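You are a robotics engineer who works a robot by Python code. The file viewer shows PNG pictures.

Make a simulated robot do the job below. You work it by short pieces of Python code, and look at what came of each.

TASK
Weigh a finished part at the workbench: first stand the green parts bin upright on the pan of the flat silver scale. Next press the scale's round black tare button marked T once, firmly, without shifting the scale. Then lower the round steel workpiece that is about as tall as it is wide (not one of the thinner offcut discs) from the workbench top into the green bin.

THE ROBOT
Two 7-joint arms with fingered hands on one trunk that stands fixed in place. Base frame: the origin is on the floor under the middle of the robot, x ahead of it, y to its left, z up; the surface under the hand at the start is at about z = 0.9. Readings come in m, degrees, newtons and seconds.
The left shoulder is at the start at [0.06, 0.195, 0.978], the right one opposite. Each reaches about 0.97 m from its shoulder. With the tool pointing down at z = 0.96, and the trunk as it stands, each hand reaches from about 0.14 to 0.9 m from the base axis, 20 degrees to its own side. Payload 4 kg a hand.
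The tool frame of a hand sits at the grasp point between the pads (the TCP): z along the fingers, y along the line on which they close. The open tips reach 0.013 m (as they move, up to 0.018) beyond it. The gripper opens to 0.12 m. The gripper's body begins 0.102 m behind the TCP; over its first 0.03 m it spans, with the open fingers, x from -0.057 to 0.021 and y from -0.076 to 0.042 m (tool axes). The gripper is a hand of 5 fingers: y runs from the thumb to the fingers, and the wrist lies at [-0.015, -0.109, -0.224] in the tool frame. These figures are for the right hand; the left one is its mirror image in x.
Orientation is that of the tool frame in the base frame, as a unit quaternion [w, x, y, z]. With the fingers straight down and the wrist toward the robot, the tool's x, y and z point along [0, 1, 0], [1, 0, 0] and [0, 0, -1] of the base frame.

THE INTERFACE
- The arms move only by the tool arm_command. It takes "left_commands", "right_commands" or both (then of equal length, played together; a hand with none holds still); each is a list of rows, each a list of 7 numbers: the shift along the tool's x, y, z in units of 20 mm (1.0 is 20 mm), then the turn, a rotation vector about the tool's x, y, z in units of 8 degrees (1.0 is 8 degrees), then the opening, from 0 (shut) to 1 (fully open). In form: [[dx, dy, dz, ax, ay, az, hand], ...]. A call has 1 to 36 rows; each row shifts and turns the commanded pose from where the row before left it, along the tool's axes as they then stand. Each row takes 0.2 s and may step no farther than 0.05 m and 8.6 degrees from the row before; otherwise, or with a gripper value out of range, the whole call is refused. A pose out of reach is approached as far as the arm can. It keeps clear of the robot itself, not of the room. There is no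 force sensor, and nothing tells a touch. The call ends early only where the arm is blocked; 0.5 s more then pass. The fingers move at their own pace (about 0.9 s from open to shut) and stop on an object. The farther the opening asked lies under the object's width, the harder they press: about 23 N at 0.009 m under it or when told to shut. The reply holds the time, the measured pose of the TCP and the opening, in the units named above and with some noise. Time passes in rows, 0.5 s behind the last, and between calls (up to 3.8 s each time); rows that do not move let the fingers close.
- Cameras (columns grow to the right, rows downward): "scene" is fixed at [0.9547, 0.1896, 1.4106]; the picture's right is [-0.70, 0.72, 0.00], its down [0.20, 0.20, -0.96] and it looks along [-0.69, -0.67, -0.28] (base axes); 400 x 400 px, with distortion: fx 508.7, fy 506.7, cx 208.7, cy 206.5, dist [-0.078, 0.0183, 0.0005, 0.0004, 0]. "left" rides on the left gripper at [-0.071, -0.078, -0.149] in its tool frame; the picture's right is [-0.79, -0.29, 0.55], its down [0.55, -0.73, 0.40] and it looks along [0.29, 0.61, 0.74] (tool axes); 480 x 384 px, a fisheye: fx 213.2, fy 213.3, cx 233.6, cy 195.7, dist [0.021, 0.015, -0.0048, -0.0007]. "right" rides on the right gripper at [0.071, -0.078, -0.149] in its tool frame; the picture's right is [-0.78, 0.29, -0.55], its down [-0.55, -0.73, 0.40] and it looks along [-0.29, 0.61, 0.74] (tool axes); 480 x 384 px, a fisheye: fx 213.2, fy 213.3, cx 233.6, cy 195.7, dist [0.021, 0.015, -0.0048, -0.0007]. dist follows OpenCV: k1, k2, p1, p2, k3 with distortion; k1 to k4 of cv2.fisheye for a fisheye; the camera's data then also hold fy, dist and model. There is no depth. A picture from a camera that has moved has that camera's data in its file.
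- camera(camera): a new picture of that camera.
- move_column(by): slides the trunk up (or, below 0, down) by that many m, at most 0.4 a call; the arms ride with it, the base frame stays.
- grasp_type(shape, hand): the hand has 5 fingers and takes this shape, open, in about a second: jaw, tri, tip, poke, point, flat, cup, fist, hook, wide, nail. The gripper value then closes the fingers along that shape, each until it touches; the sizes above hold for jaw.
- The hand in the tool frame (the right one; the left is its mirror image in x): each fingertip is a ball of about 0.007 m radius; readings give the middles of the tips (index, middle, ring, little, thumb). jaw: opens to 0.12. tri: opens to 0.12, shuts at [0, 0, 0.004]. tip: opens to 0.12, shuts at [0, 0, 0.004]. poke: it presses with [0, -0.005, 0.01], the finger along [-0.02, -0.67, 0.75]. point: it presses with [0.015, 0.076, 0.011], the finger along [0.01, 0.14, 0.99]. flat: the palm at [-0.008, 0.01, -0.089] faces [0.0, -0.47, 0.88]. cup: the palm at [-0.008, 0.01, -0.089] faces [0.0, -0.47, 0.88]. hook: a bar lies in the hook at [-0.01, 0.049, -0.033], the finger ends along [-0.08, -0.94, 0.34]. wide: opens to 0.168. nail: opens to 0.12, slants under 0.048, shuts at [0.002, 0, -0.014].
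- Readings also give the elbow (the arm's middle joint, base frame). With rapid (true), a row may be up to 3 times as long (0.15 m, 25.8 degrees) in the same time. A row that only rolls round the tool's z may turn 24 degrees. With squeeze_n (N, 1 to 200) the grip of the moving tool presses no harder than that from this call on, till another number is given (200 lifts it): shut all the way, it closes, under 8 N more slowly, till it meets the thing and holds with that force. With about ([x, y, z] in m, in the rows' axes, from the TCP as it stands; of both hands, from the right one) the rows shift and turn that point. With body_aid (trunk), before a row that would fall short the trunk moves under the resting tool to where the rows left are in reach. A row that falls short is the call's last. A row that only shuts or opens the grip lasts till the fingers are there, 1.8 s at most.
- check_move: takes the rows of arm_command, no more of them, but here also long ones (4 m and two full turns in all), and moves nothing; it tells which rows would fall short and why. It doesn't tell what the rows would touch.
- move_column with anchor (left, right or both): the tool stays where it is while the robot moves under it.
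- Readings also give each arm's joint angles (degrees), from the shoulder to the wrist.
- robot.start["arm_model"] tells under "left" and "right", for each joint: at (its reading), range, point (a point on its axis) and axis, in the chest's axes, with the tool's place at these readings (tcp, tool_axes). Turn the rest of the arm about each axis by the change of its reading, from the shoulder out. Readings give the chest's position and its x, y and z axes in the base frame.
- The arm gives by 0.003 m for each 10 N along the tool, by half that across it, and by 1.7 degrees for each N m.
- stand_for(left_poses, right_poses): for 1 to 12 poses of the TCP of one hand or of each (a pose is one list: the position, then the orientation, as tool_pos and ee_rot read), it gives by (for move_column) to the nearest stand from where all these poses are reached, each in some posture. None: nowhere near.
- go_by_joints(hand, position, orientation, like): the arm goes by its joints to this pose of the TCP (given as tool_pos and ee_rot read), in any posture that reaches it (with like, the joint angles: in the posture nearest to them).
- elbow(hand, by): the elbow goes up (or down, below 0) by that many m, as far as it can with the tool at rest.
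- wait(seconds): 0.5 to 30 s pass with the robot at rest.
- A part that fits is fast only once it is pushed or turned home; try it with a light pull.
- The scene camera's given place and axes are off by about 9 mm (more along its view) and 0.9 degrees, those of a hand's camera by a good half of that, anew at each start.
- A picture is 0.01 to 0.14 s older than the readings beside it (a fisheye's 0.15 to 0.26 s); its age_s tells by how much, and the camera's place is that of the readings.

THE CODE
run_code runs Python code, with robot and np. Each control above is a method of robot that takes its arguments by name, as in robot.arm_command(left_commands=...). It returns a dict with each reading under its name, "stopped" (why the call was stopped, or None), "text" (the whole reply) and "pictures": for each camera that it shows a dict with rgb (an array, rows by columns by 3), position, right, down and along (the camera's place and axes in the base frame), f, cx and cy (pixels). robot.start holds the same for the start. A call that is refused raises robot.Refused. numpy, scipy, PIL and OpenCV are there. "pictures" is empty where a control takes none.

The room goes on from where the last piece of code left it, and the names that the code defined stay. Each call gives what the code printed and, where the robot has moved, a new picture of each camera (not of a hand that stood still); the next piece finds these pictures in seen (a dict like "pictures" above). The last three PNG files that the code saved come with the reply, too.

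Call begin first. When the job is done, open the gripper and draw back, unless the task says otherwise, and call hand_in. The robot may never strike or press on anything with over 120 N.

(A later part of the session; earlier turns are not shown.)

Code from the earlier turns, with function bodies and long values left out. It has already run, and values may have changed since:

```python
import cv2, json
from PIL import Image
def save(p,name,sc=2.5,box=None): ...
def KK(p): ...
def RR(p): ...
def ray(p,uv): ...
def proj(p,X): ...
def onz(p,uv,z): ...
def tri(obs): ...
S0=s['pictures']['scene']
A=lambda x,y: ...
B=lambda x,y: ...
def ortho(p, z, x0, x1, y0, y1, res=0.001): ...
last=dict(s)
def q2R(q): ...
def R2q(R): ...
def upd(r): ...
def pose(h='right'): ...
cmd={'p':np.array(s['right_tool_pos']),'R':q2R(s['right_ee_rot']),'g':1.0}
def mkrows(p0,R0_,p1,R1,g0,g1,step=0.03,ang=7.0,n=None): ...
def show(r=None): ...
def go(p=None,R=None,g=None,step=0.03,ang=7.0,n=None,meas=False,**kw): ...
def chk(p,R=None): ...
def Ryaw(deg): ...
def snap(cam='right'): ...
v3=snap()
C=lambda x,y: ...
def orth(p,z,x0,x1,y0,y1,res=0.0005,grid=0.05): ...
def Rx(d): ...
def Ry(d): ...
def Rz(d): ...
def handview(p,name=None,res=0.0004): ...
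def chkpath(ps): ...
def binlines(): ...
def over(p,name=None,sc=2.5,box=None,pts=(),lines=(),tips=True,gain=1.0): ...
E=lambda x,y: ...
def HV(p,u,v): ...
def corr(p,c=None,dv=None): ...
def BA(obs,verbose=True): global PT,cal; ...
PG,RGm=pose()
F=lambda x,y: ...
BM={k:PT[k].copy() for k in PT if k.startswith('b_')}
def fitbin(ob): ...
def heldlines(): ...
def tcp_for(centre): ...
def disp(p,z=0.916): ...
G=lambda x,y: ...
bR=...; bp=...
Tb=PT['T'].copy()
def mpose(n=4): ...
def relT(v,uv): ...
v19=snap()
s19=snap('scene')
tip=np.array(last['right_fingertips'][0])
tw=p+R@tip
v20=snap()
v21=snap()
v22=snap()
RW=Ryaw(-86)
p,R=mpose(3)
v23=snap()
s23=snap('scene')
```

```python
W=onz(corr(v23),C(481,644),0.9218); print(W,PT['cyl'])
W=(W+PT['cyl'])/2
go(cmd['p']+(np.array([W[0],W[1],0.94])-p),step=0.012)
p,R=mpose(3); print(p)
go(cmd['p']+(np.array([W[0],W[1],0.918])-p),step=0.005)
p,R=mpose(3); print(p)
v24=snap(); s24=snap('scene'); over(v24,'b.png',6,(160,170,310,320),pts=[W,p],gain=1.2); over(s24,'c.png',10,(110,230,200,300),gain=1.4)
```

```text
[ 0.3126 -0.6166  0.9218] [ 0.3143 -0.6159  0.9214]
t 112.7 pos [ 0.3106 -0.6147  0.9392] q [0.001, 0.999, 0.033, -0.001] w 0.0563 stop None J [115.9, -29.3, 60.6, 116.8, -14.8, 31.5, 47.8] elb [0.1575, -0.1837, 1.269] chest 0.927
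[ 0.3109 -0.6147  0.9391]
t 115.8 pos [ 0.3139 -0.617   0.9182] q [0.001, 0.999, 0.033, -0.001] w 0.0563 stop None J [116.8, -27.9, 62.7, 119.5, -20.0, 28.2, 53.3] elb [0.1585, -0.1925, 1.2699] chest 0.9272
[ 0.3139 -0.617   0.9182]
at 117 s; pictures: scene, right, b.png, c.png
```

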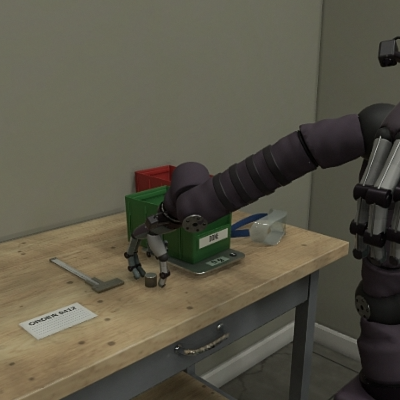

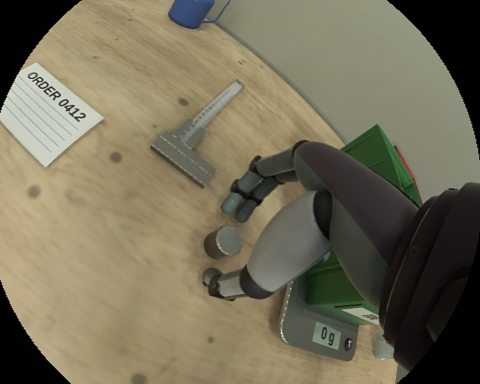

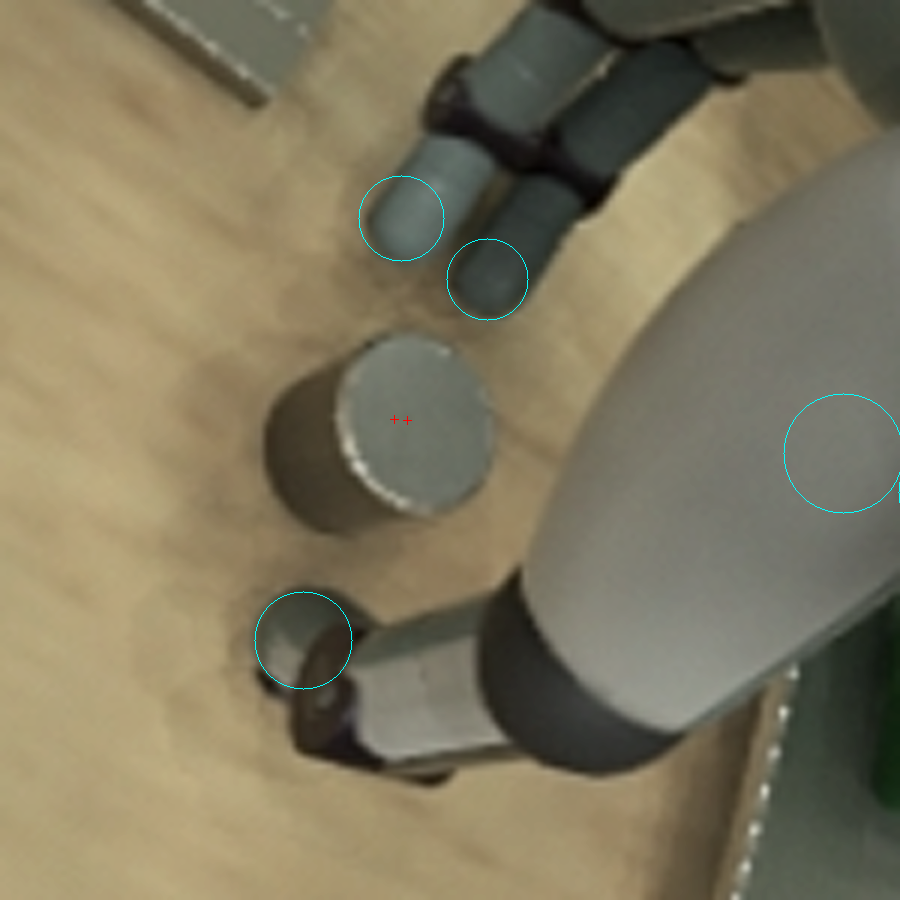

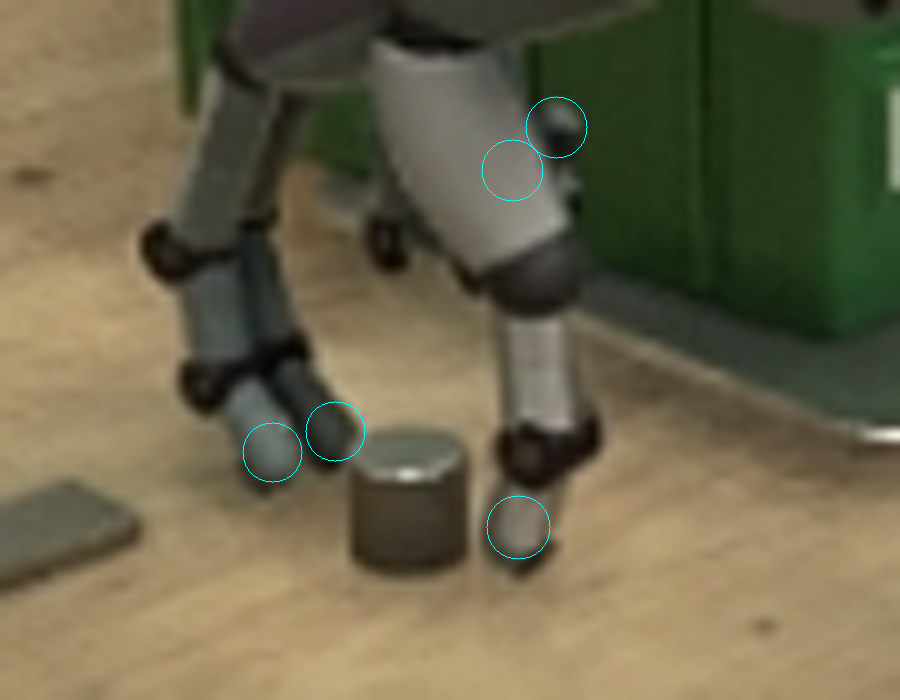

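```python
go(cmd['p']+[-0.001,0.0003,-0.001],n=2)
rows=[[0,0,0,0,0,0,g] for g in (0.38,0.32,0.27,0.23,0.19,0.15,0.1,0.05,0,0)]
upd(robot.arm_command(right_commands=rows,squeeze_n=12)); cmd['g']=0.0; show(); print(last['right_fingertips'])
PW,RWm=mpose(2); v25=snap()
go(cmd['p']+[0,0,0.03],step=0.005); print(last['right_fingertips'])
v26=snap(); s26=snap('scene')
Image.fromarray(np.hstack([over(v,None,5,(160,170,310,320),gain=1.2) for v in (v25,v26)])).save('b.png'); over(s26,'c.png',10,(110,220,200,300),gain=1.4)
```

```text
t 117.9 pos [ 0.3131 -0.6155  0.9163] q [0.001, 0.999, 0.032, -0.001] w 0.0563 stop None J [116.8, -27.9, 62.7, 119.8, -20.0, 28.0, 53.5] elb [0.1585, -0.1925, 1.2699] chest 0.9272
t 121.3 pos [ 0.3122 -0.6157  0.9179] q [0.001, 0.999, 0.033, -0.001] w 0.0227 stop None J [116.8, -27.9, 62.6, 119.8, -20.1, 27.9, 53.4] elb [0.1585, -0.1925, 1.2699] chest 0.9272
[[0.0092, 0.0201, 0.0047], [-0.0084, 0.0185, 0.0037], [-0.0252, -0.0052, -0.0776], [-0.038, -0.007, -0.0842], [-0.0002, -0.0153, 0.0034]]
t 124.1 pos [ 0.3135 -0.6164  0.9468] q [0.001, 0.999, 0.032, -0.001] w 0.0221 stop None J [112.5, -27.7, 58.8, 116.3, -18.9, 33.0, 50.9] elb [0.1463, -0.1891, 1.2755] chest 0.9272
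[[0.0092, 0.0201, 0.0047], [-0.0084, 0.0185, 0.0037], [-0.0252, -0.0052, -0.0776], [-0.038, -0.007, -0.0842], [-0.0002, -0.0153, 0.0034]]
at 124 s; pictures: scene, right, b.png, c.png
```

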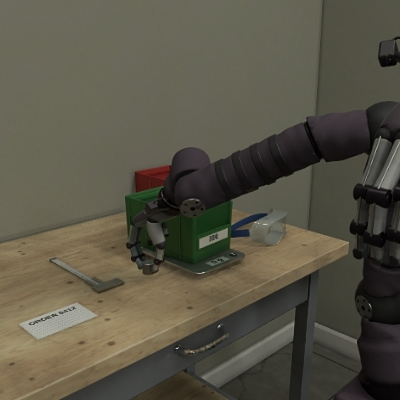

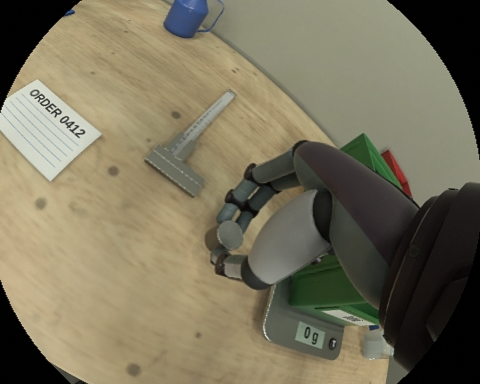

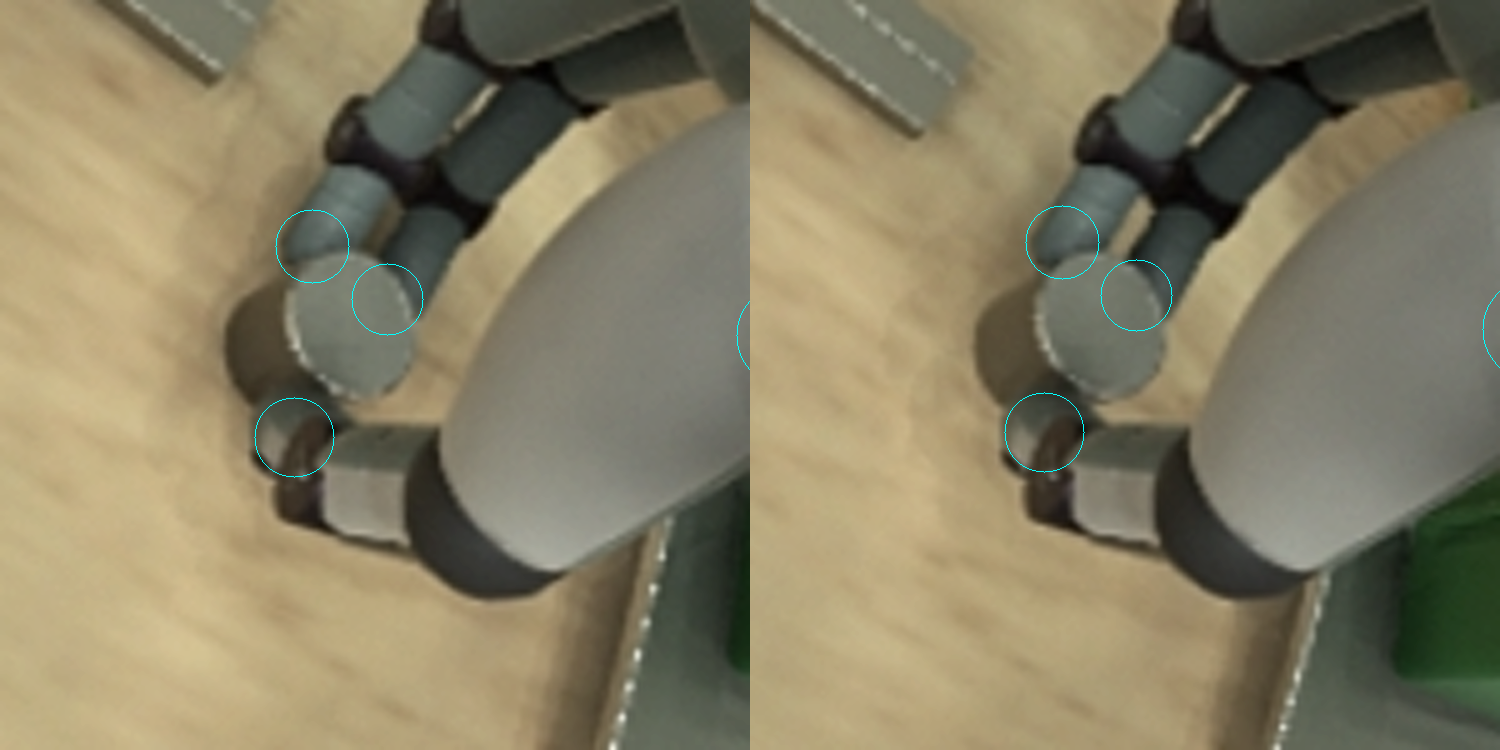

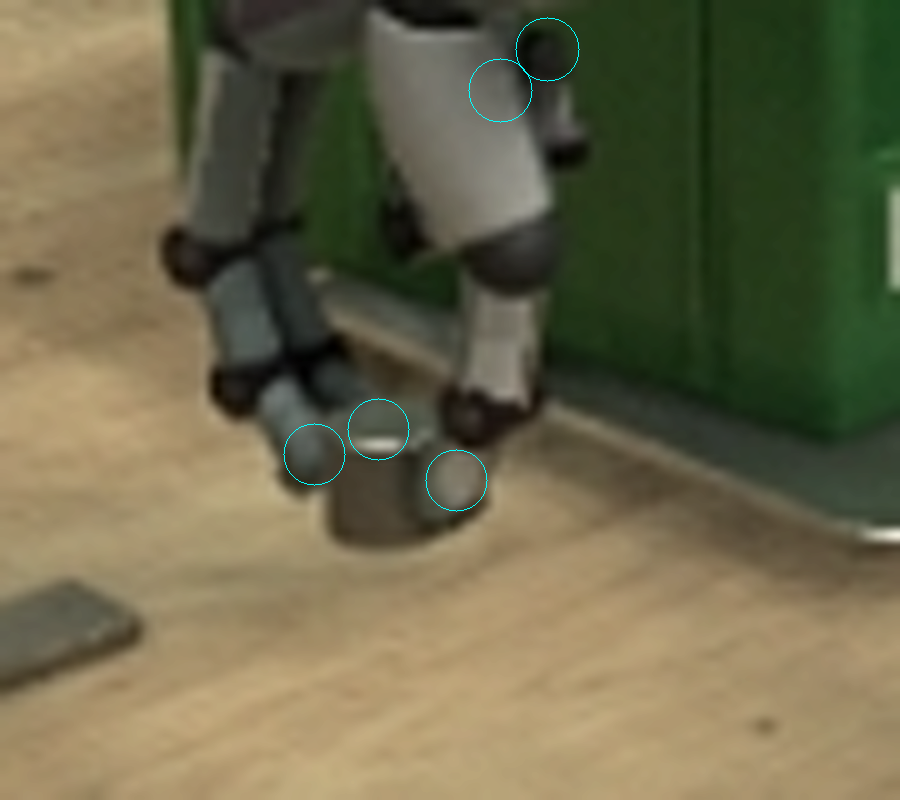

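```python
print(PW)
chkpath([([0.313,-0.62,1.09],RW),([0.15,-0.70,1.09],RW),([0.15,-0.70,0.93],RW)])
go([0.313,-0.62,1.09],RW,step=0.015)
go([0.15,-0.70,1.09],RW,step=0.015)
p,R=mpose(2); v27=snap()
def binlines2():
    f=lambda X:bp+np.array([0,0,-0.0015])+Ry(-1.9)@bR@(X-PG)
    L=[('b_flb','b_frb'),('b_flb','b_flt'),('b_frb','b_frt'),('b_flt','b_blt'),('b_blt','b_brt'),('b_brt','b_frt'),('b_flb','b_blb'),('b_blb','b_blt')]
    return [(f(BM[a]),f(BM[b])) for a,b in L]
print(binlines2())
go(cmd['p']+(np.array([0.15,-0.70,0.975])-p),step=0.01)
p,R=mpose(2); print(p); v28=snap(); s28=snap('scene')
over(v27,'a.png',2,lines=binlines2()); over(v28,'b.png',2,lines=binlines2(),gain=1.3); over(s28,'c.png',5,(100,120,300,300),gain=1.4)
```

```text
[ 0.3121 -0.6157  0.9179]
8 every row is in reach
t 126.6 pos [ 0.3132 -0.6203  1.0889] q [0.001, 0.999, 0.032, -0.001] w 0.0216 stop None J [103.2, -25.8, 49.8, 95.1, -16.1, 55.6, 41.5] elb [0.1162, -0.195, 1.2757] chest 0.9271
t 129.7 pos [ 0.1495 -0.7024  1.0895] q [0.001, 0.999, 0.033, 0.0] w 0.021 stop None J [96.4, -19.5, 22.8, 91.0, -8.2, 51.8, 16.7] elb [0.0844, -0.2327, 1.2796] chest 0.9283
[(array([ 0.1987, -0.6056,  0.9151]), array([ 0.0626, -0.6176,  0.9141])), (array([ 0.1987, -0.6056,  0.9151]), array([ 0.2026, -0.6018,  1.038 ])), (array([ 0.0626, -0.6176,  0.9141]), array([ 0.055 , -0.6169,  1.0357])), (array([ 0.2026, -0.6018,  1.038 ]), array([ 0.2204, -0.8321,  1.0398])), (array([ 0.2204, -0.8321,  1.0398]), array([ 0.0753, -0.8435,  1.0395])), (array([ 0.0753, -0.8435,  1.0395]), array([ 0.055 , -0.6169,  1.0357])), (array([ 0.1987, -0.6056,  0.9151]), array([ 0.216 , -0.8303,  0.9155])), (array([ 0.216 , -0.8303,  0.9155]), array([ 0.2204, -0.8321,  1.0398]))]
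t 133.6 pos [ 0.1499 -0.6983  0.9732] q [0.001, 0.999, 0.033, -0.001] w 0.021 stop None J [100.7, -19.2, 26.9, 109.6, -10.4, 32.5, 21.0] elb [0.0908, -0.2396, 1.2783] chest 0.9286
[ 0.1499 -0.6985  0.9735]
at 135 s; pictures: scene, right, a.png, b.png, c.png
```

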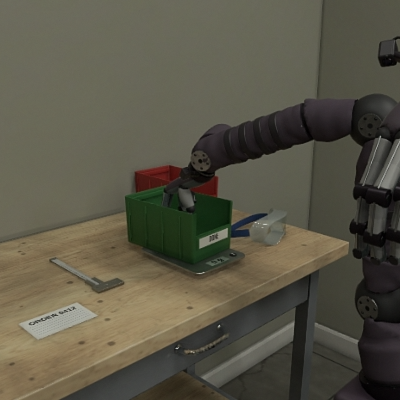

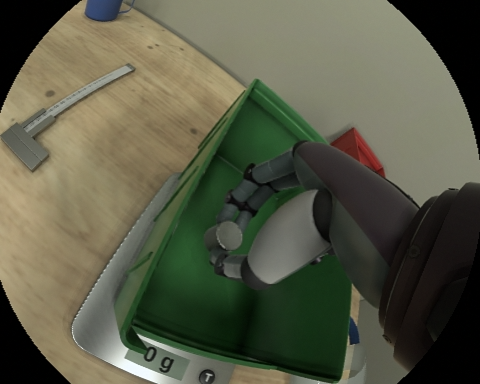

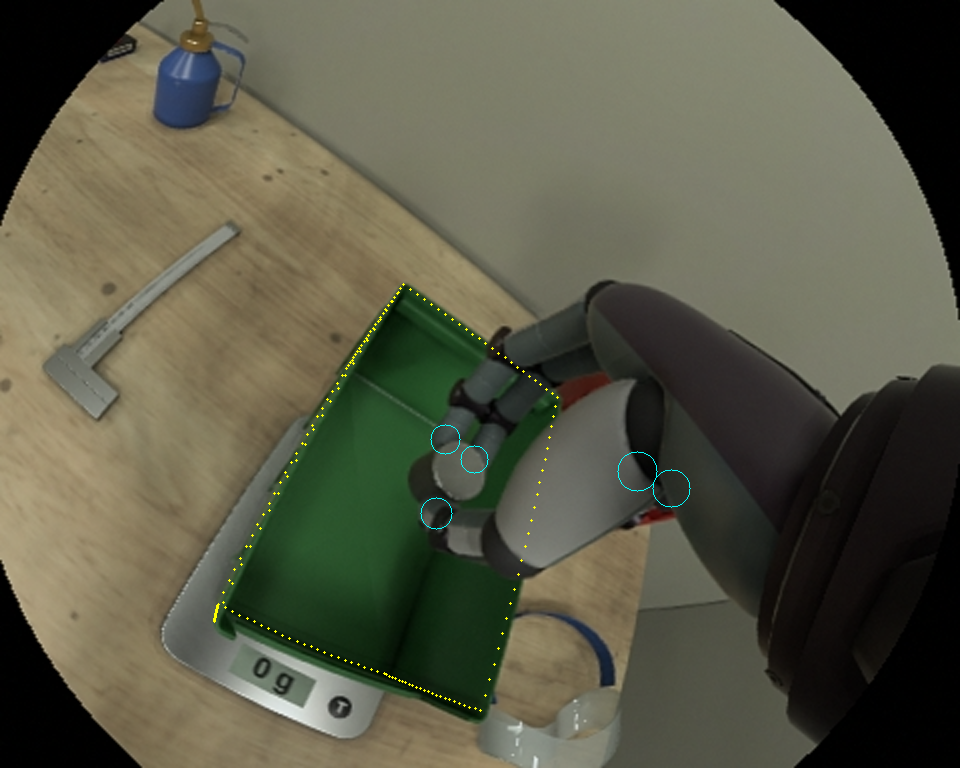

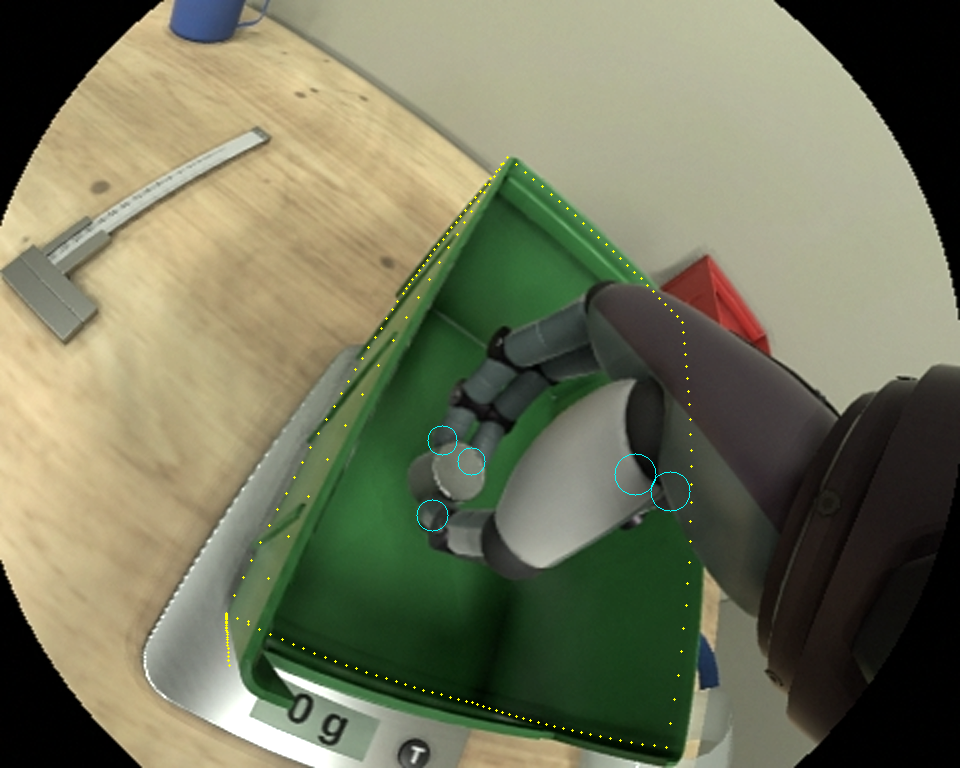

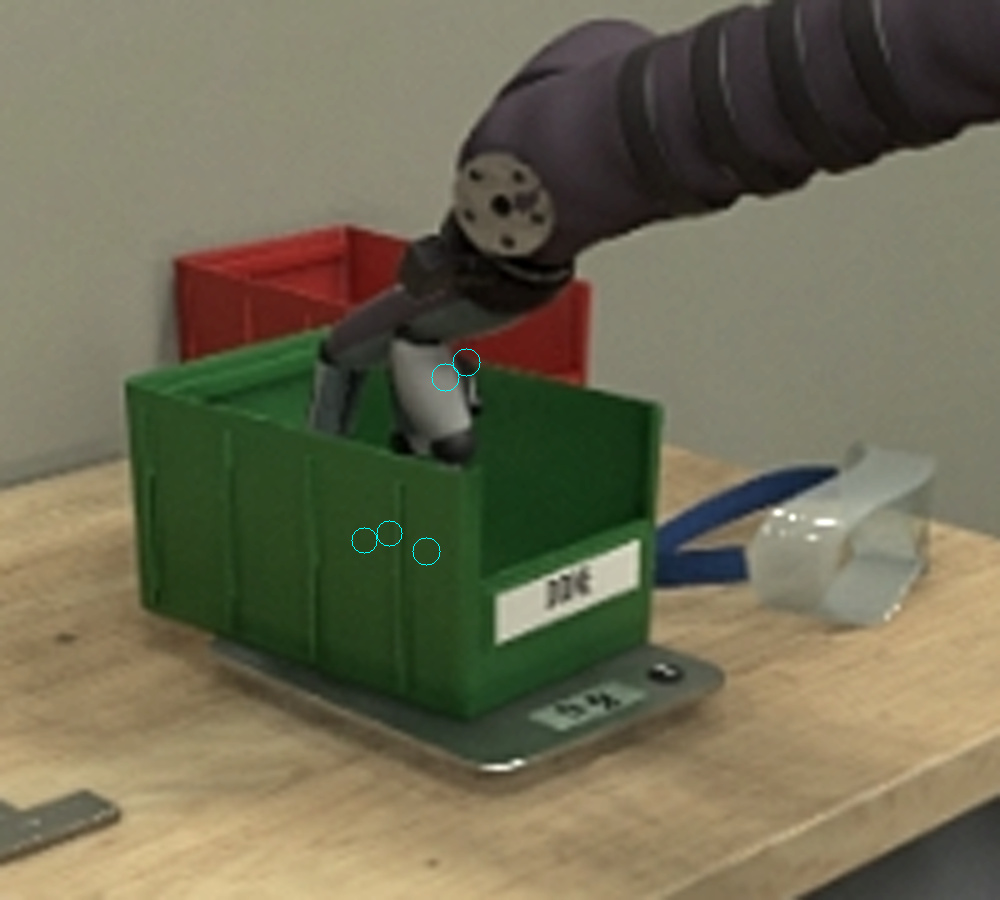

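```python
go(cmd['p']+(np.array([0.148,-0.6985,0.950])-p),step=0.005)
ims=[];zs=[]
def dcrop(): 
    v=snap(); sc_=snap('scene')
    a=orth(v,0.916,0.10,0.19,-0.605,-0.555,0.0005,0); b=cv2.resize(sc_['rgb'][252:272,200:236],(180,100),interpolation=cv2.INTER_CUBIC)
    return np.vstack([a[:100,:180],np.clip(b*1.5,0,255).astype(np.uint8)])
ims.append(dcrop())
for i in range(3):
    go(cmd['p']+[0,0,-0.002],n=2); upd(robot.wait(seconds=0.5)); ims.append(dcrop()); zs.append(pose()[0][2])
print(zs); save(np.hstack(ims),'a.png',1.5)
```

```text
t 136.1 pos [ 0.1489 -0.6991  0.9479] q [0.001, 0.999, 0.033, -0.001] w 0.021 stop None J [101.8, -18.3, 28.0, 112.5, -11.8, 28.7, 22.5] elb [0.0953, -0.2414, 1.2768] chest 0.9286
t 136.9 pos [ 0.1485 -0.6986  0.9479] q [0.001, 0.999, 0.033, -0.001] w 0.021 stop None J [101.9, -18.3, 28.1, 112.8, -11.9, 28.4, 22.7] elb [0.0953, -0.2414, 1.2768] chest 0.9286
t 138.3 pos [ 0.1463 -0.6982  0.946 ] q [0.001, 0.999, 0.032, -0.001] w 0.021 stop None J [102.0, -18.3, 28.1, 113.1, -11.9, 28.1, 22.7] elb [0.0948, -0.2425, 1.2772] chest 0.9286
t 139.6 pos [ 0.1486 -0.6986  0.945 ] q [0.001, 0.999, 0.032, -0.001] w 0.021 stop None J [102.1, -18.1, 28.2, 113.2, -12.1, 27.9, 22.9] elb [0.0972, -0.2461, 1.2759] chest 0.9286
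[np.float64(0.9479), np.float64(0.9459), np.float64(0.9448)]
at 140 s; pictures: scene, right, a.png
```

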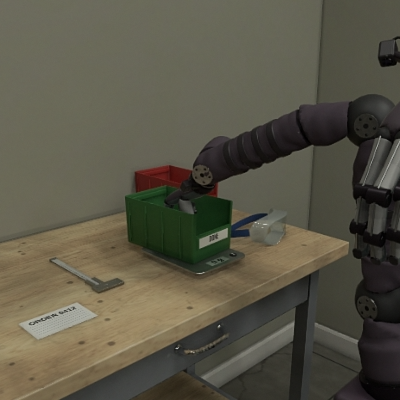

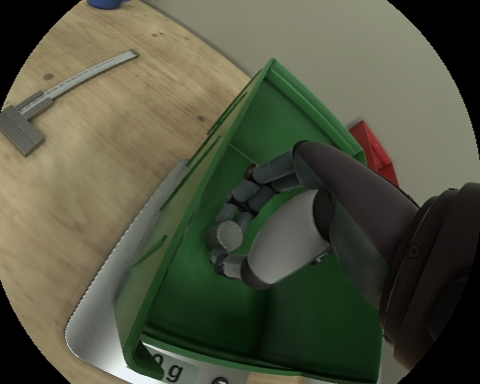

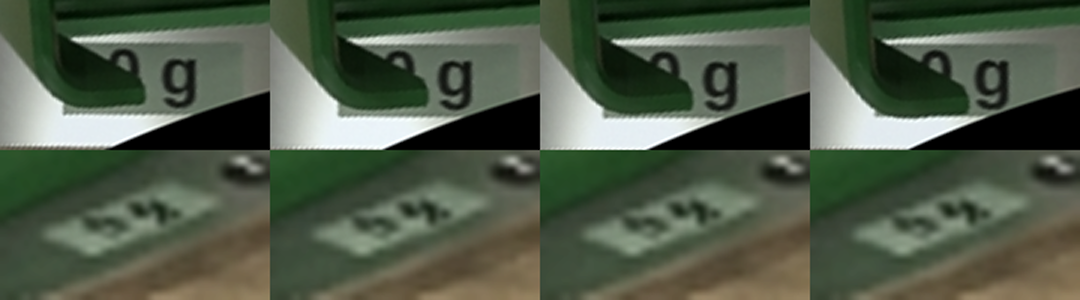

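```python
def dsig():
    a=np.mean([snap('scene')['rgb'][254:269,205:229].astype(float).mean(2) for i in range(2)],0); return (a-a.mean())/a.std()
ref=dsig(); print('noise',np.abs(dsig()-ref).mean())
ims=[]
for i in range(6):
    go(cmd['p']+[0,0,-0.0015],n=2); upd(robot.wait(seconds=0.6)); ims.append(dcrop()); dd=np.abs(dsig()-ref); print(dd.mean(),dd.max())
    if dd.max()>1.2: break
save(np.hstack(ims),'a.png',1.3)
```

```text
noise 0.03165775039057465
t 140.7 pos [ 0.1487 -0.6989  0.942 ] q [0.001, 0.999, 0.032, -0.001] w 0.021 stop None J [102.2, -18.0, 28.3, 113.3, -12.3, 27.6, 23.0] elb [0.094, -0.2495, 1.2771] chest 0.9286
0.034733007498424354 0.1333102794831238
t 141.9 pos [ 0.1492 -0.6993  0.942 ] q [0.001, 0.999, 0.032, -0.001] w 0.0218 stop None J [102.3, -18.0, 28.5, 113.5, -12.4, 27.5, 23.2] elb [0.0956, -0.247, 1.277] chest 0.9286
0.033882054985424744 0.14762976719892396
t 143.2 pos [ 0.1475 -0.7001  0.9413] q [0.001, 0.999, 0.032, -0.001] w 0.0218 stop None J [102.4, -17.9, 28.5, 113.6, -12.5, 27.2, 23.3] elb [0.0939, -0.246, 1.2765] chest 0.9286
0.03605335489616251 0.1345764416180579
t 144.4 pos [ 0.1485 -0.6986  0.9392] q [0.001, 0.999, 0.033, -0.001] w 0.022 stop None J [102.5, -18.0, 28.6, 113.9, -12.6, 26.9, 23.4] elb [0.0939, -0.246, 1.2765] chest 0.9286
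0.34389136965985967 4.184097286361945
at 145 s; pictures: scene, right, a.png
```

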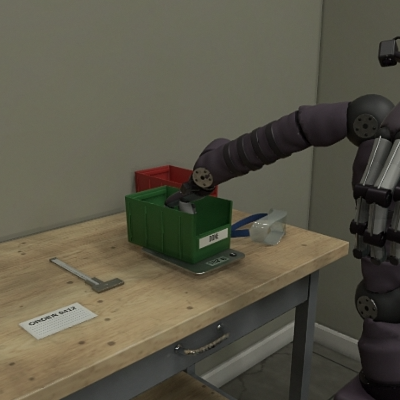

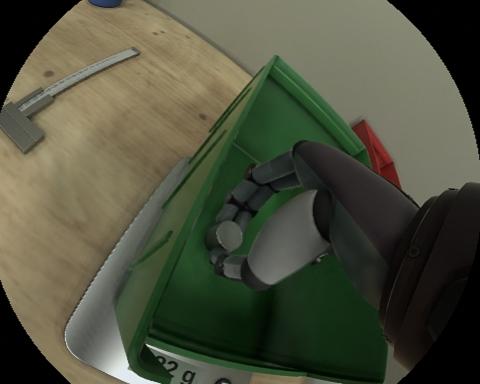

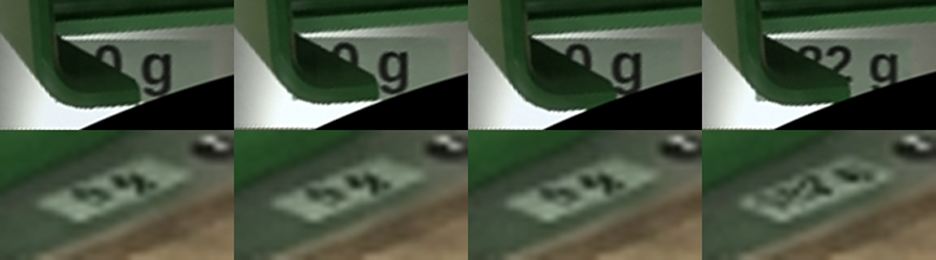

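```python
rows=[[0,0,0,0,0,0,g] for g in (0.1,0.16,0.2,0.24,0.28,0.32,0.36,0.38,0.38)]
upd(robot.arm_command(right_commands=rows)); cmd['g']=0.38; show(); print(last['right_fingertips'])
v29=snap()
go(cmd['p']+[0,0,0.03],step=0.006)
go(cmd['p']+[0,0,0.14],step=0.02)
upd(robot.wait(seconds=1)); v30=snap()
over(v29,'a.png',2,gain=1.3); over(v30,'b.png',2.5,gain=1.2,tips=False)
```

```text
t 147.8 pos [ 0.1487 -0.6986  0.9382] q [0.001, 0.999, 0.032, -0.001] w 0.0455 stop None J [102.5, -17.9, 28.7, 113.9, -12.7, 26.8, 23.5] elb [0.0969, -0.2468, 1.2776] chest 0.9286
[[0.009, 0.0291, 0.0038], [-0.009, 0.0303, 0.0054], [-0.0246, -0.0101, -0.0663], [-0.0371, -0.0104, -0.0728], [-0.0001, -0.0312, 0.002]]
t 149.5 pos [ 0.1472 -0.6985  0.968 ] q [0.001, 0.999, 0.033, -0.001] w 0.0455 stop None J [100.0, -19.0, 26.0, 110.3, -10.9, 31.7, 21.1] elb [0.0908, -0.2399, 1.2788] chest 0.9286
t 151.8 pos [ 0.1497 -0.699   1.1096] q [0.001, 0.999, 0.032, -0.001] w 0.0455 stop None J [95.4, -19.6, 22.3, 88.3, -8.5, 54.7, 16.6] elb [0.0823, -0.2355, 1.2793] chest 0.9283
at 153 s; pictures: scene, right, a.png, b.png
```

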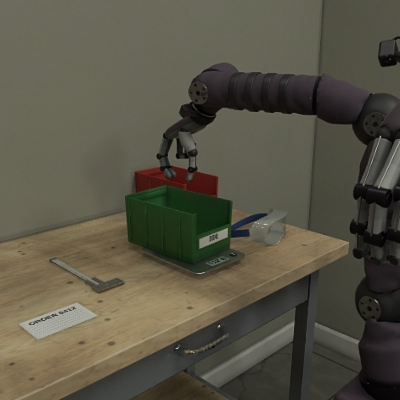

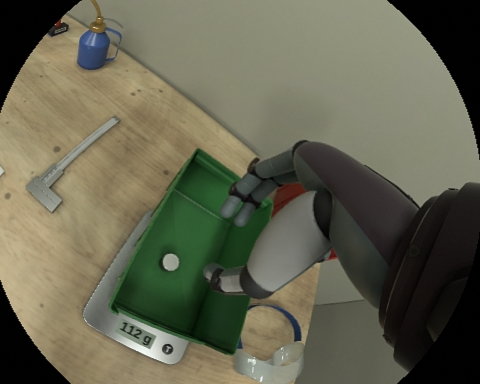

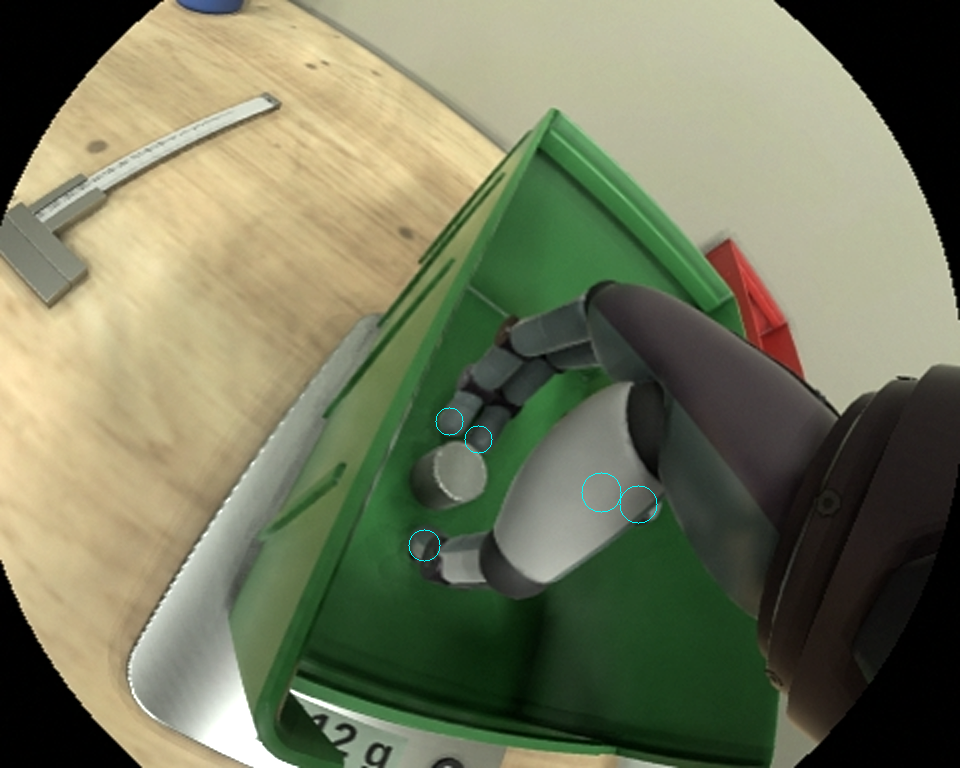

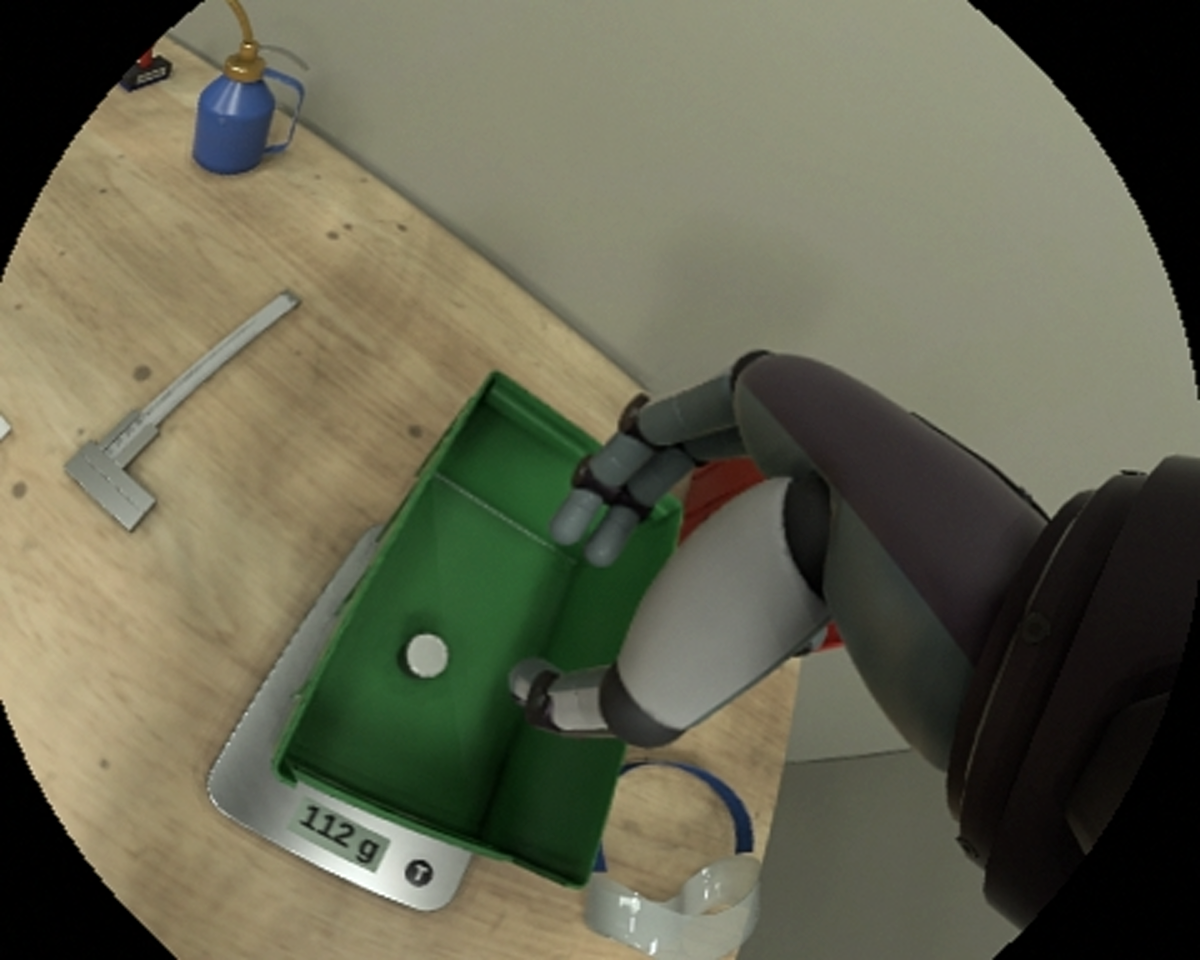

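```python
go([0.17,-0.62,1.19],RW,g=1.0,step=0.025,squeeze_n=200)
go([0.20,-0.56,1.21],RW,step=0.025)
upd(robot.wait(seconds=3)); vf=snap(); sf=snap('scene')
Image.fromarray(np.hstack([over(dict(x,tp=0),None,2.6,(10,150,330,350),tips=False,gain=1.3) for x in (S0,sf)])).save('a.png')
Image.fromarray(np.hstack([orth(v,0.9155,0.0,0.3,-0.85,-0.5) for v in (v3,vf)])).save('b.png')
```

```text
t 154.2 pos [ 0.1689 -0.6209  1.189 ] q [0.003, 0.999, 0.031, -0.002] w 0.1157 stop None J [94.2, -28.3, 23.9, 83.2, -6.5, 68.1, 18.0] elb [0.0855, -0.1789, 1.2824] chest 0.928
t 155.4 pos [ 0.2007 -0.5625  1.2085] q [0.002, 1.0, 0.031, -0.002] w 0.1157 stop None J [94.5, -34.9, 27.9, 84.8, -5.1, 72.9, 21.8] elb [0.0892, -0.139, 1.2766] chest 0.9268
at 158 s; pictures: scene, right, a.png, b.png
```

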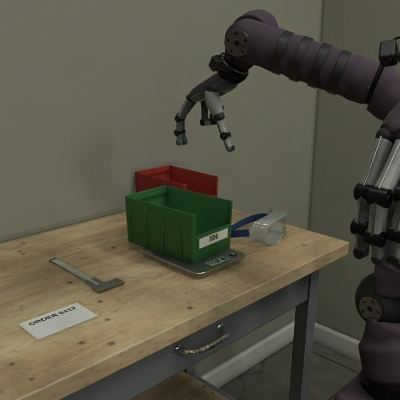

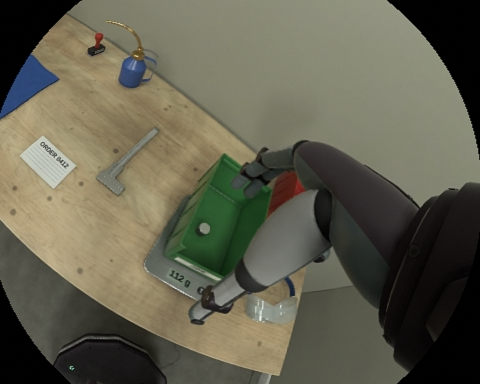

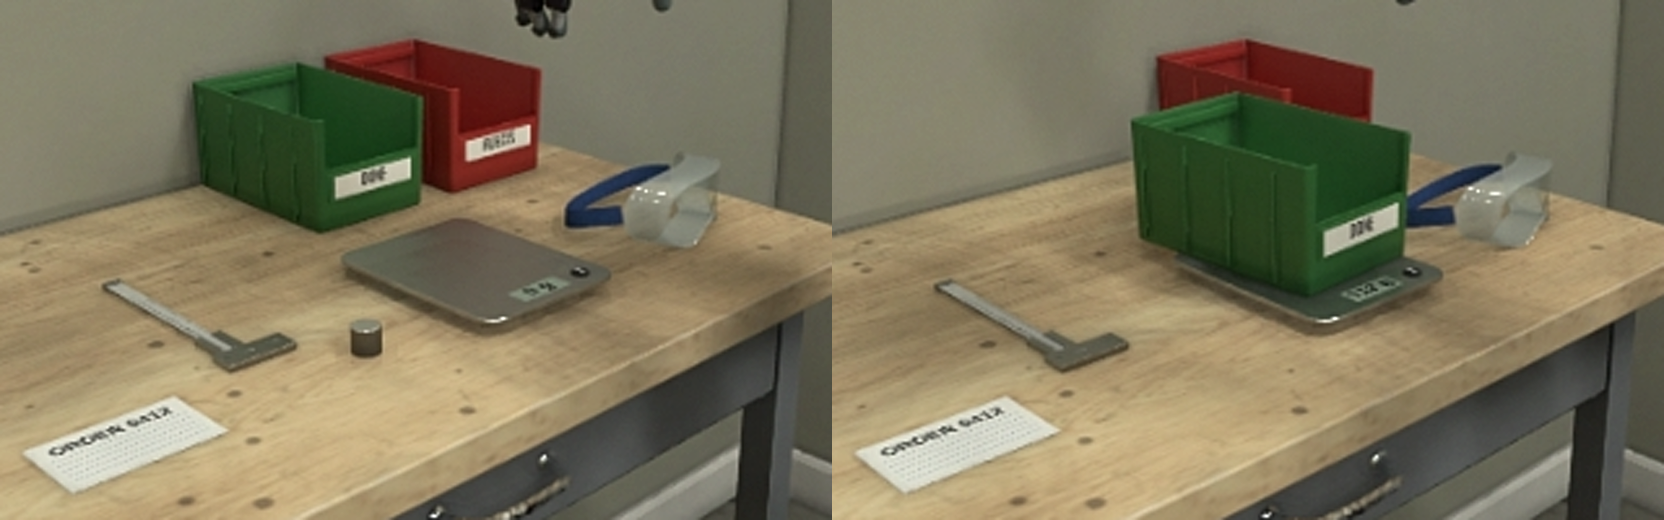

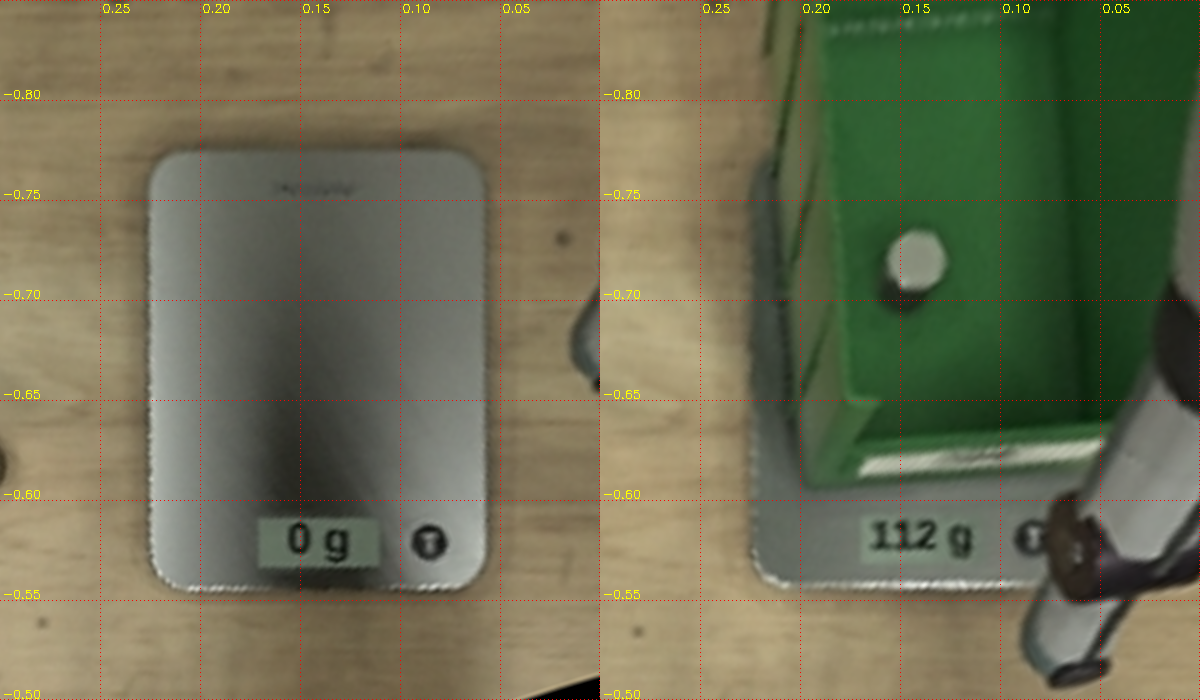

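Request:
hand_in()

```text
Handed in.
```

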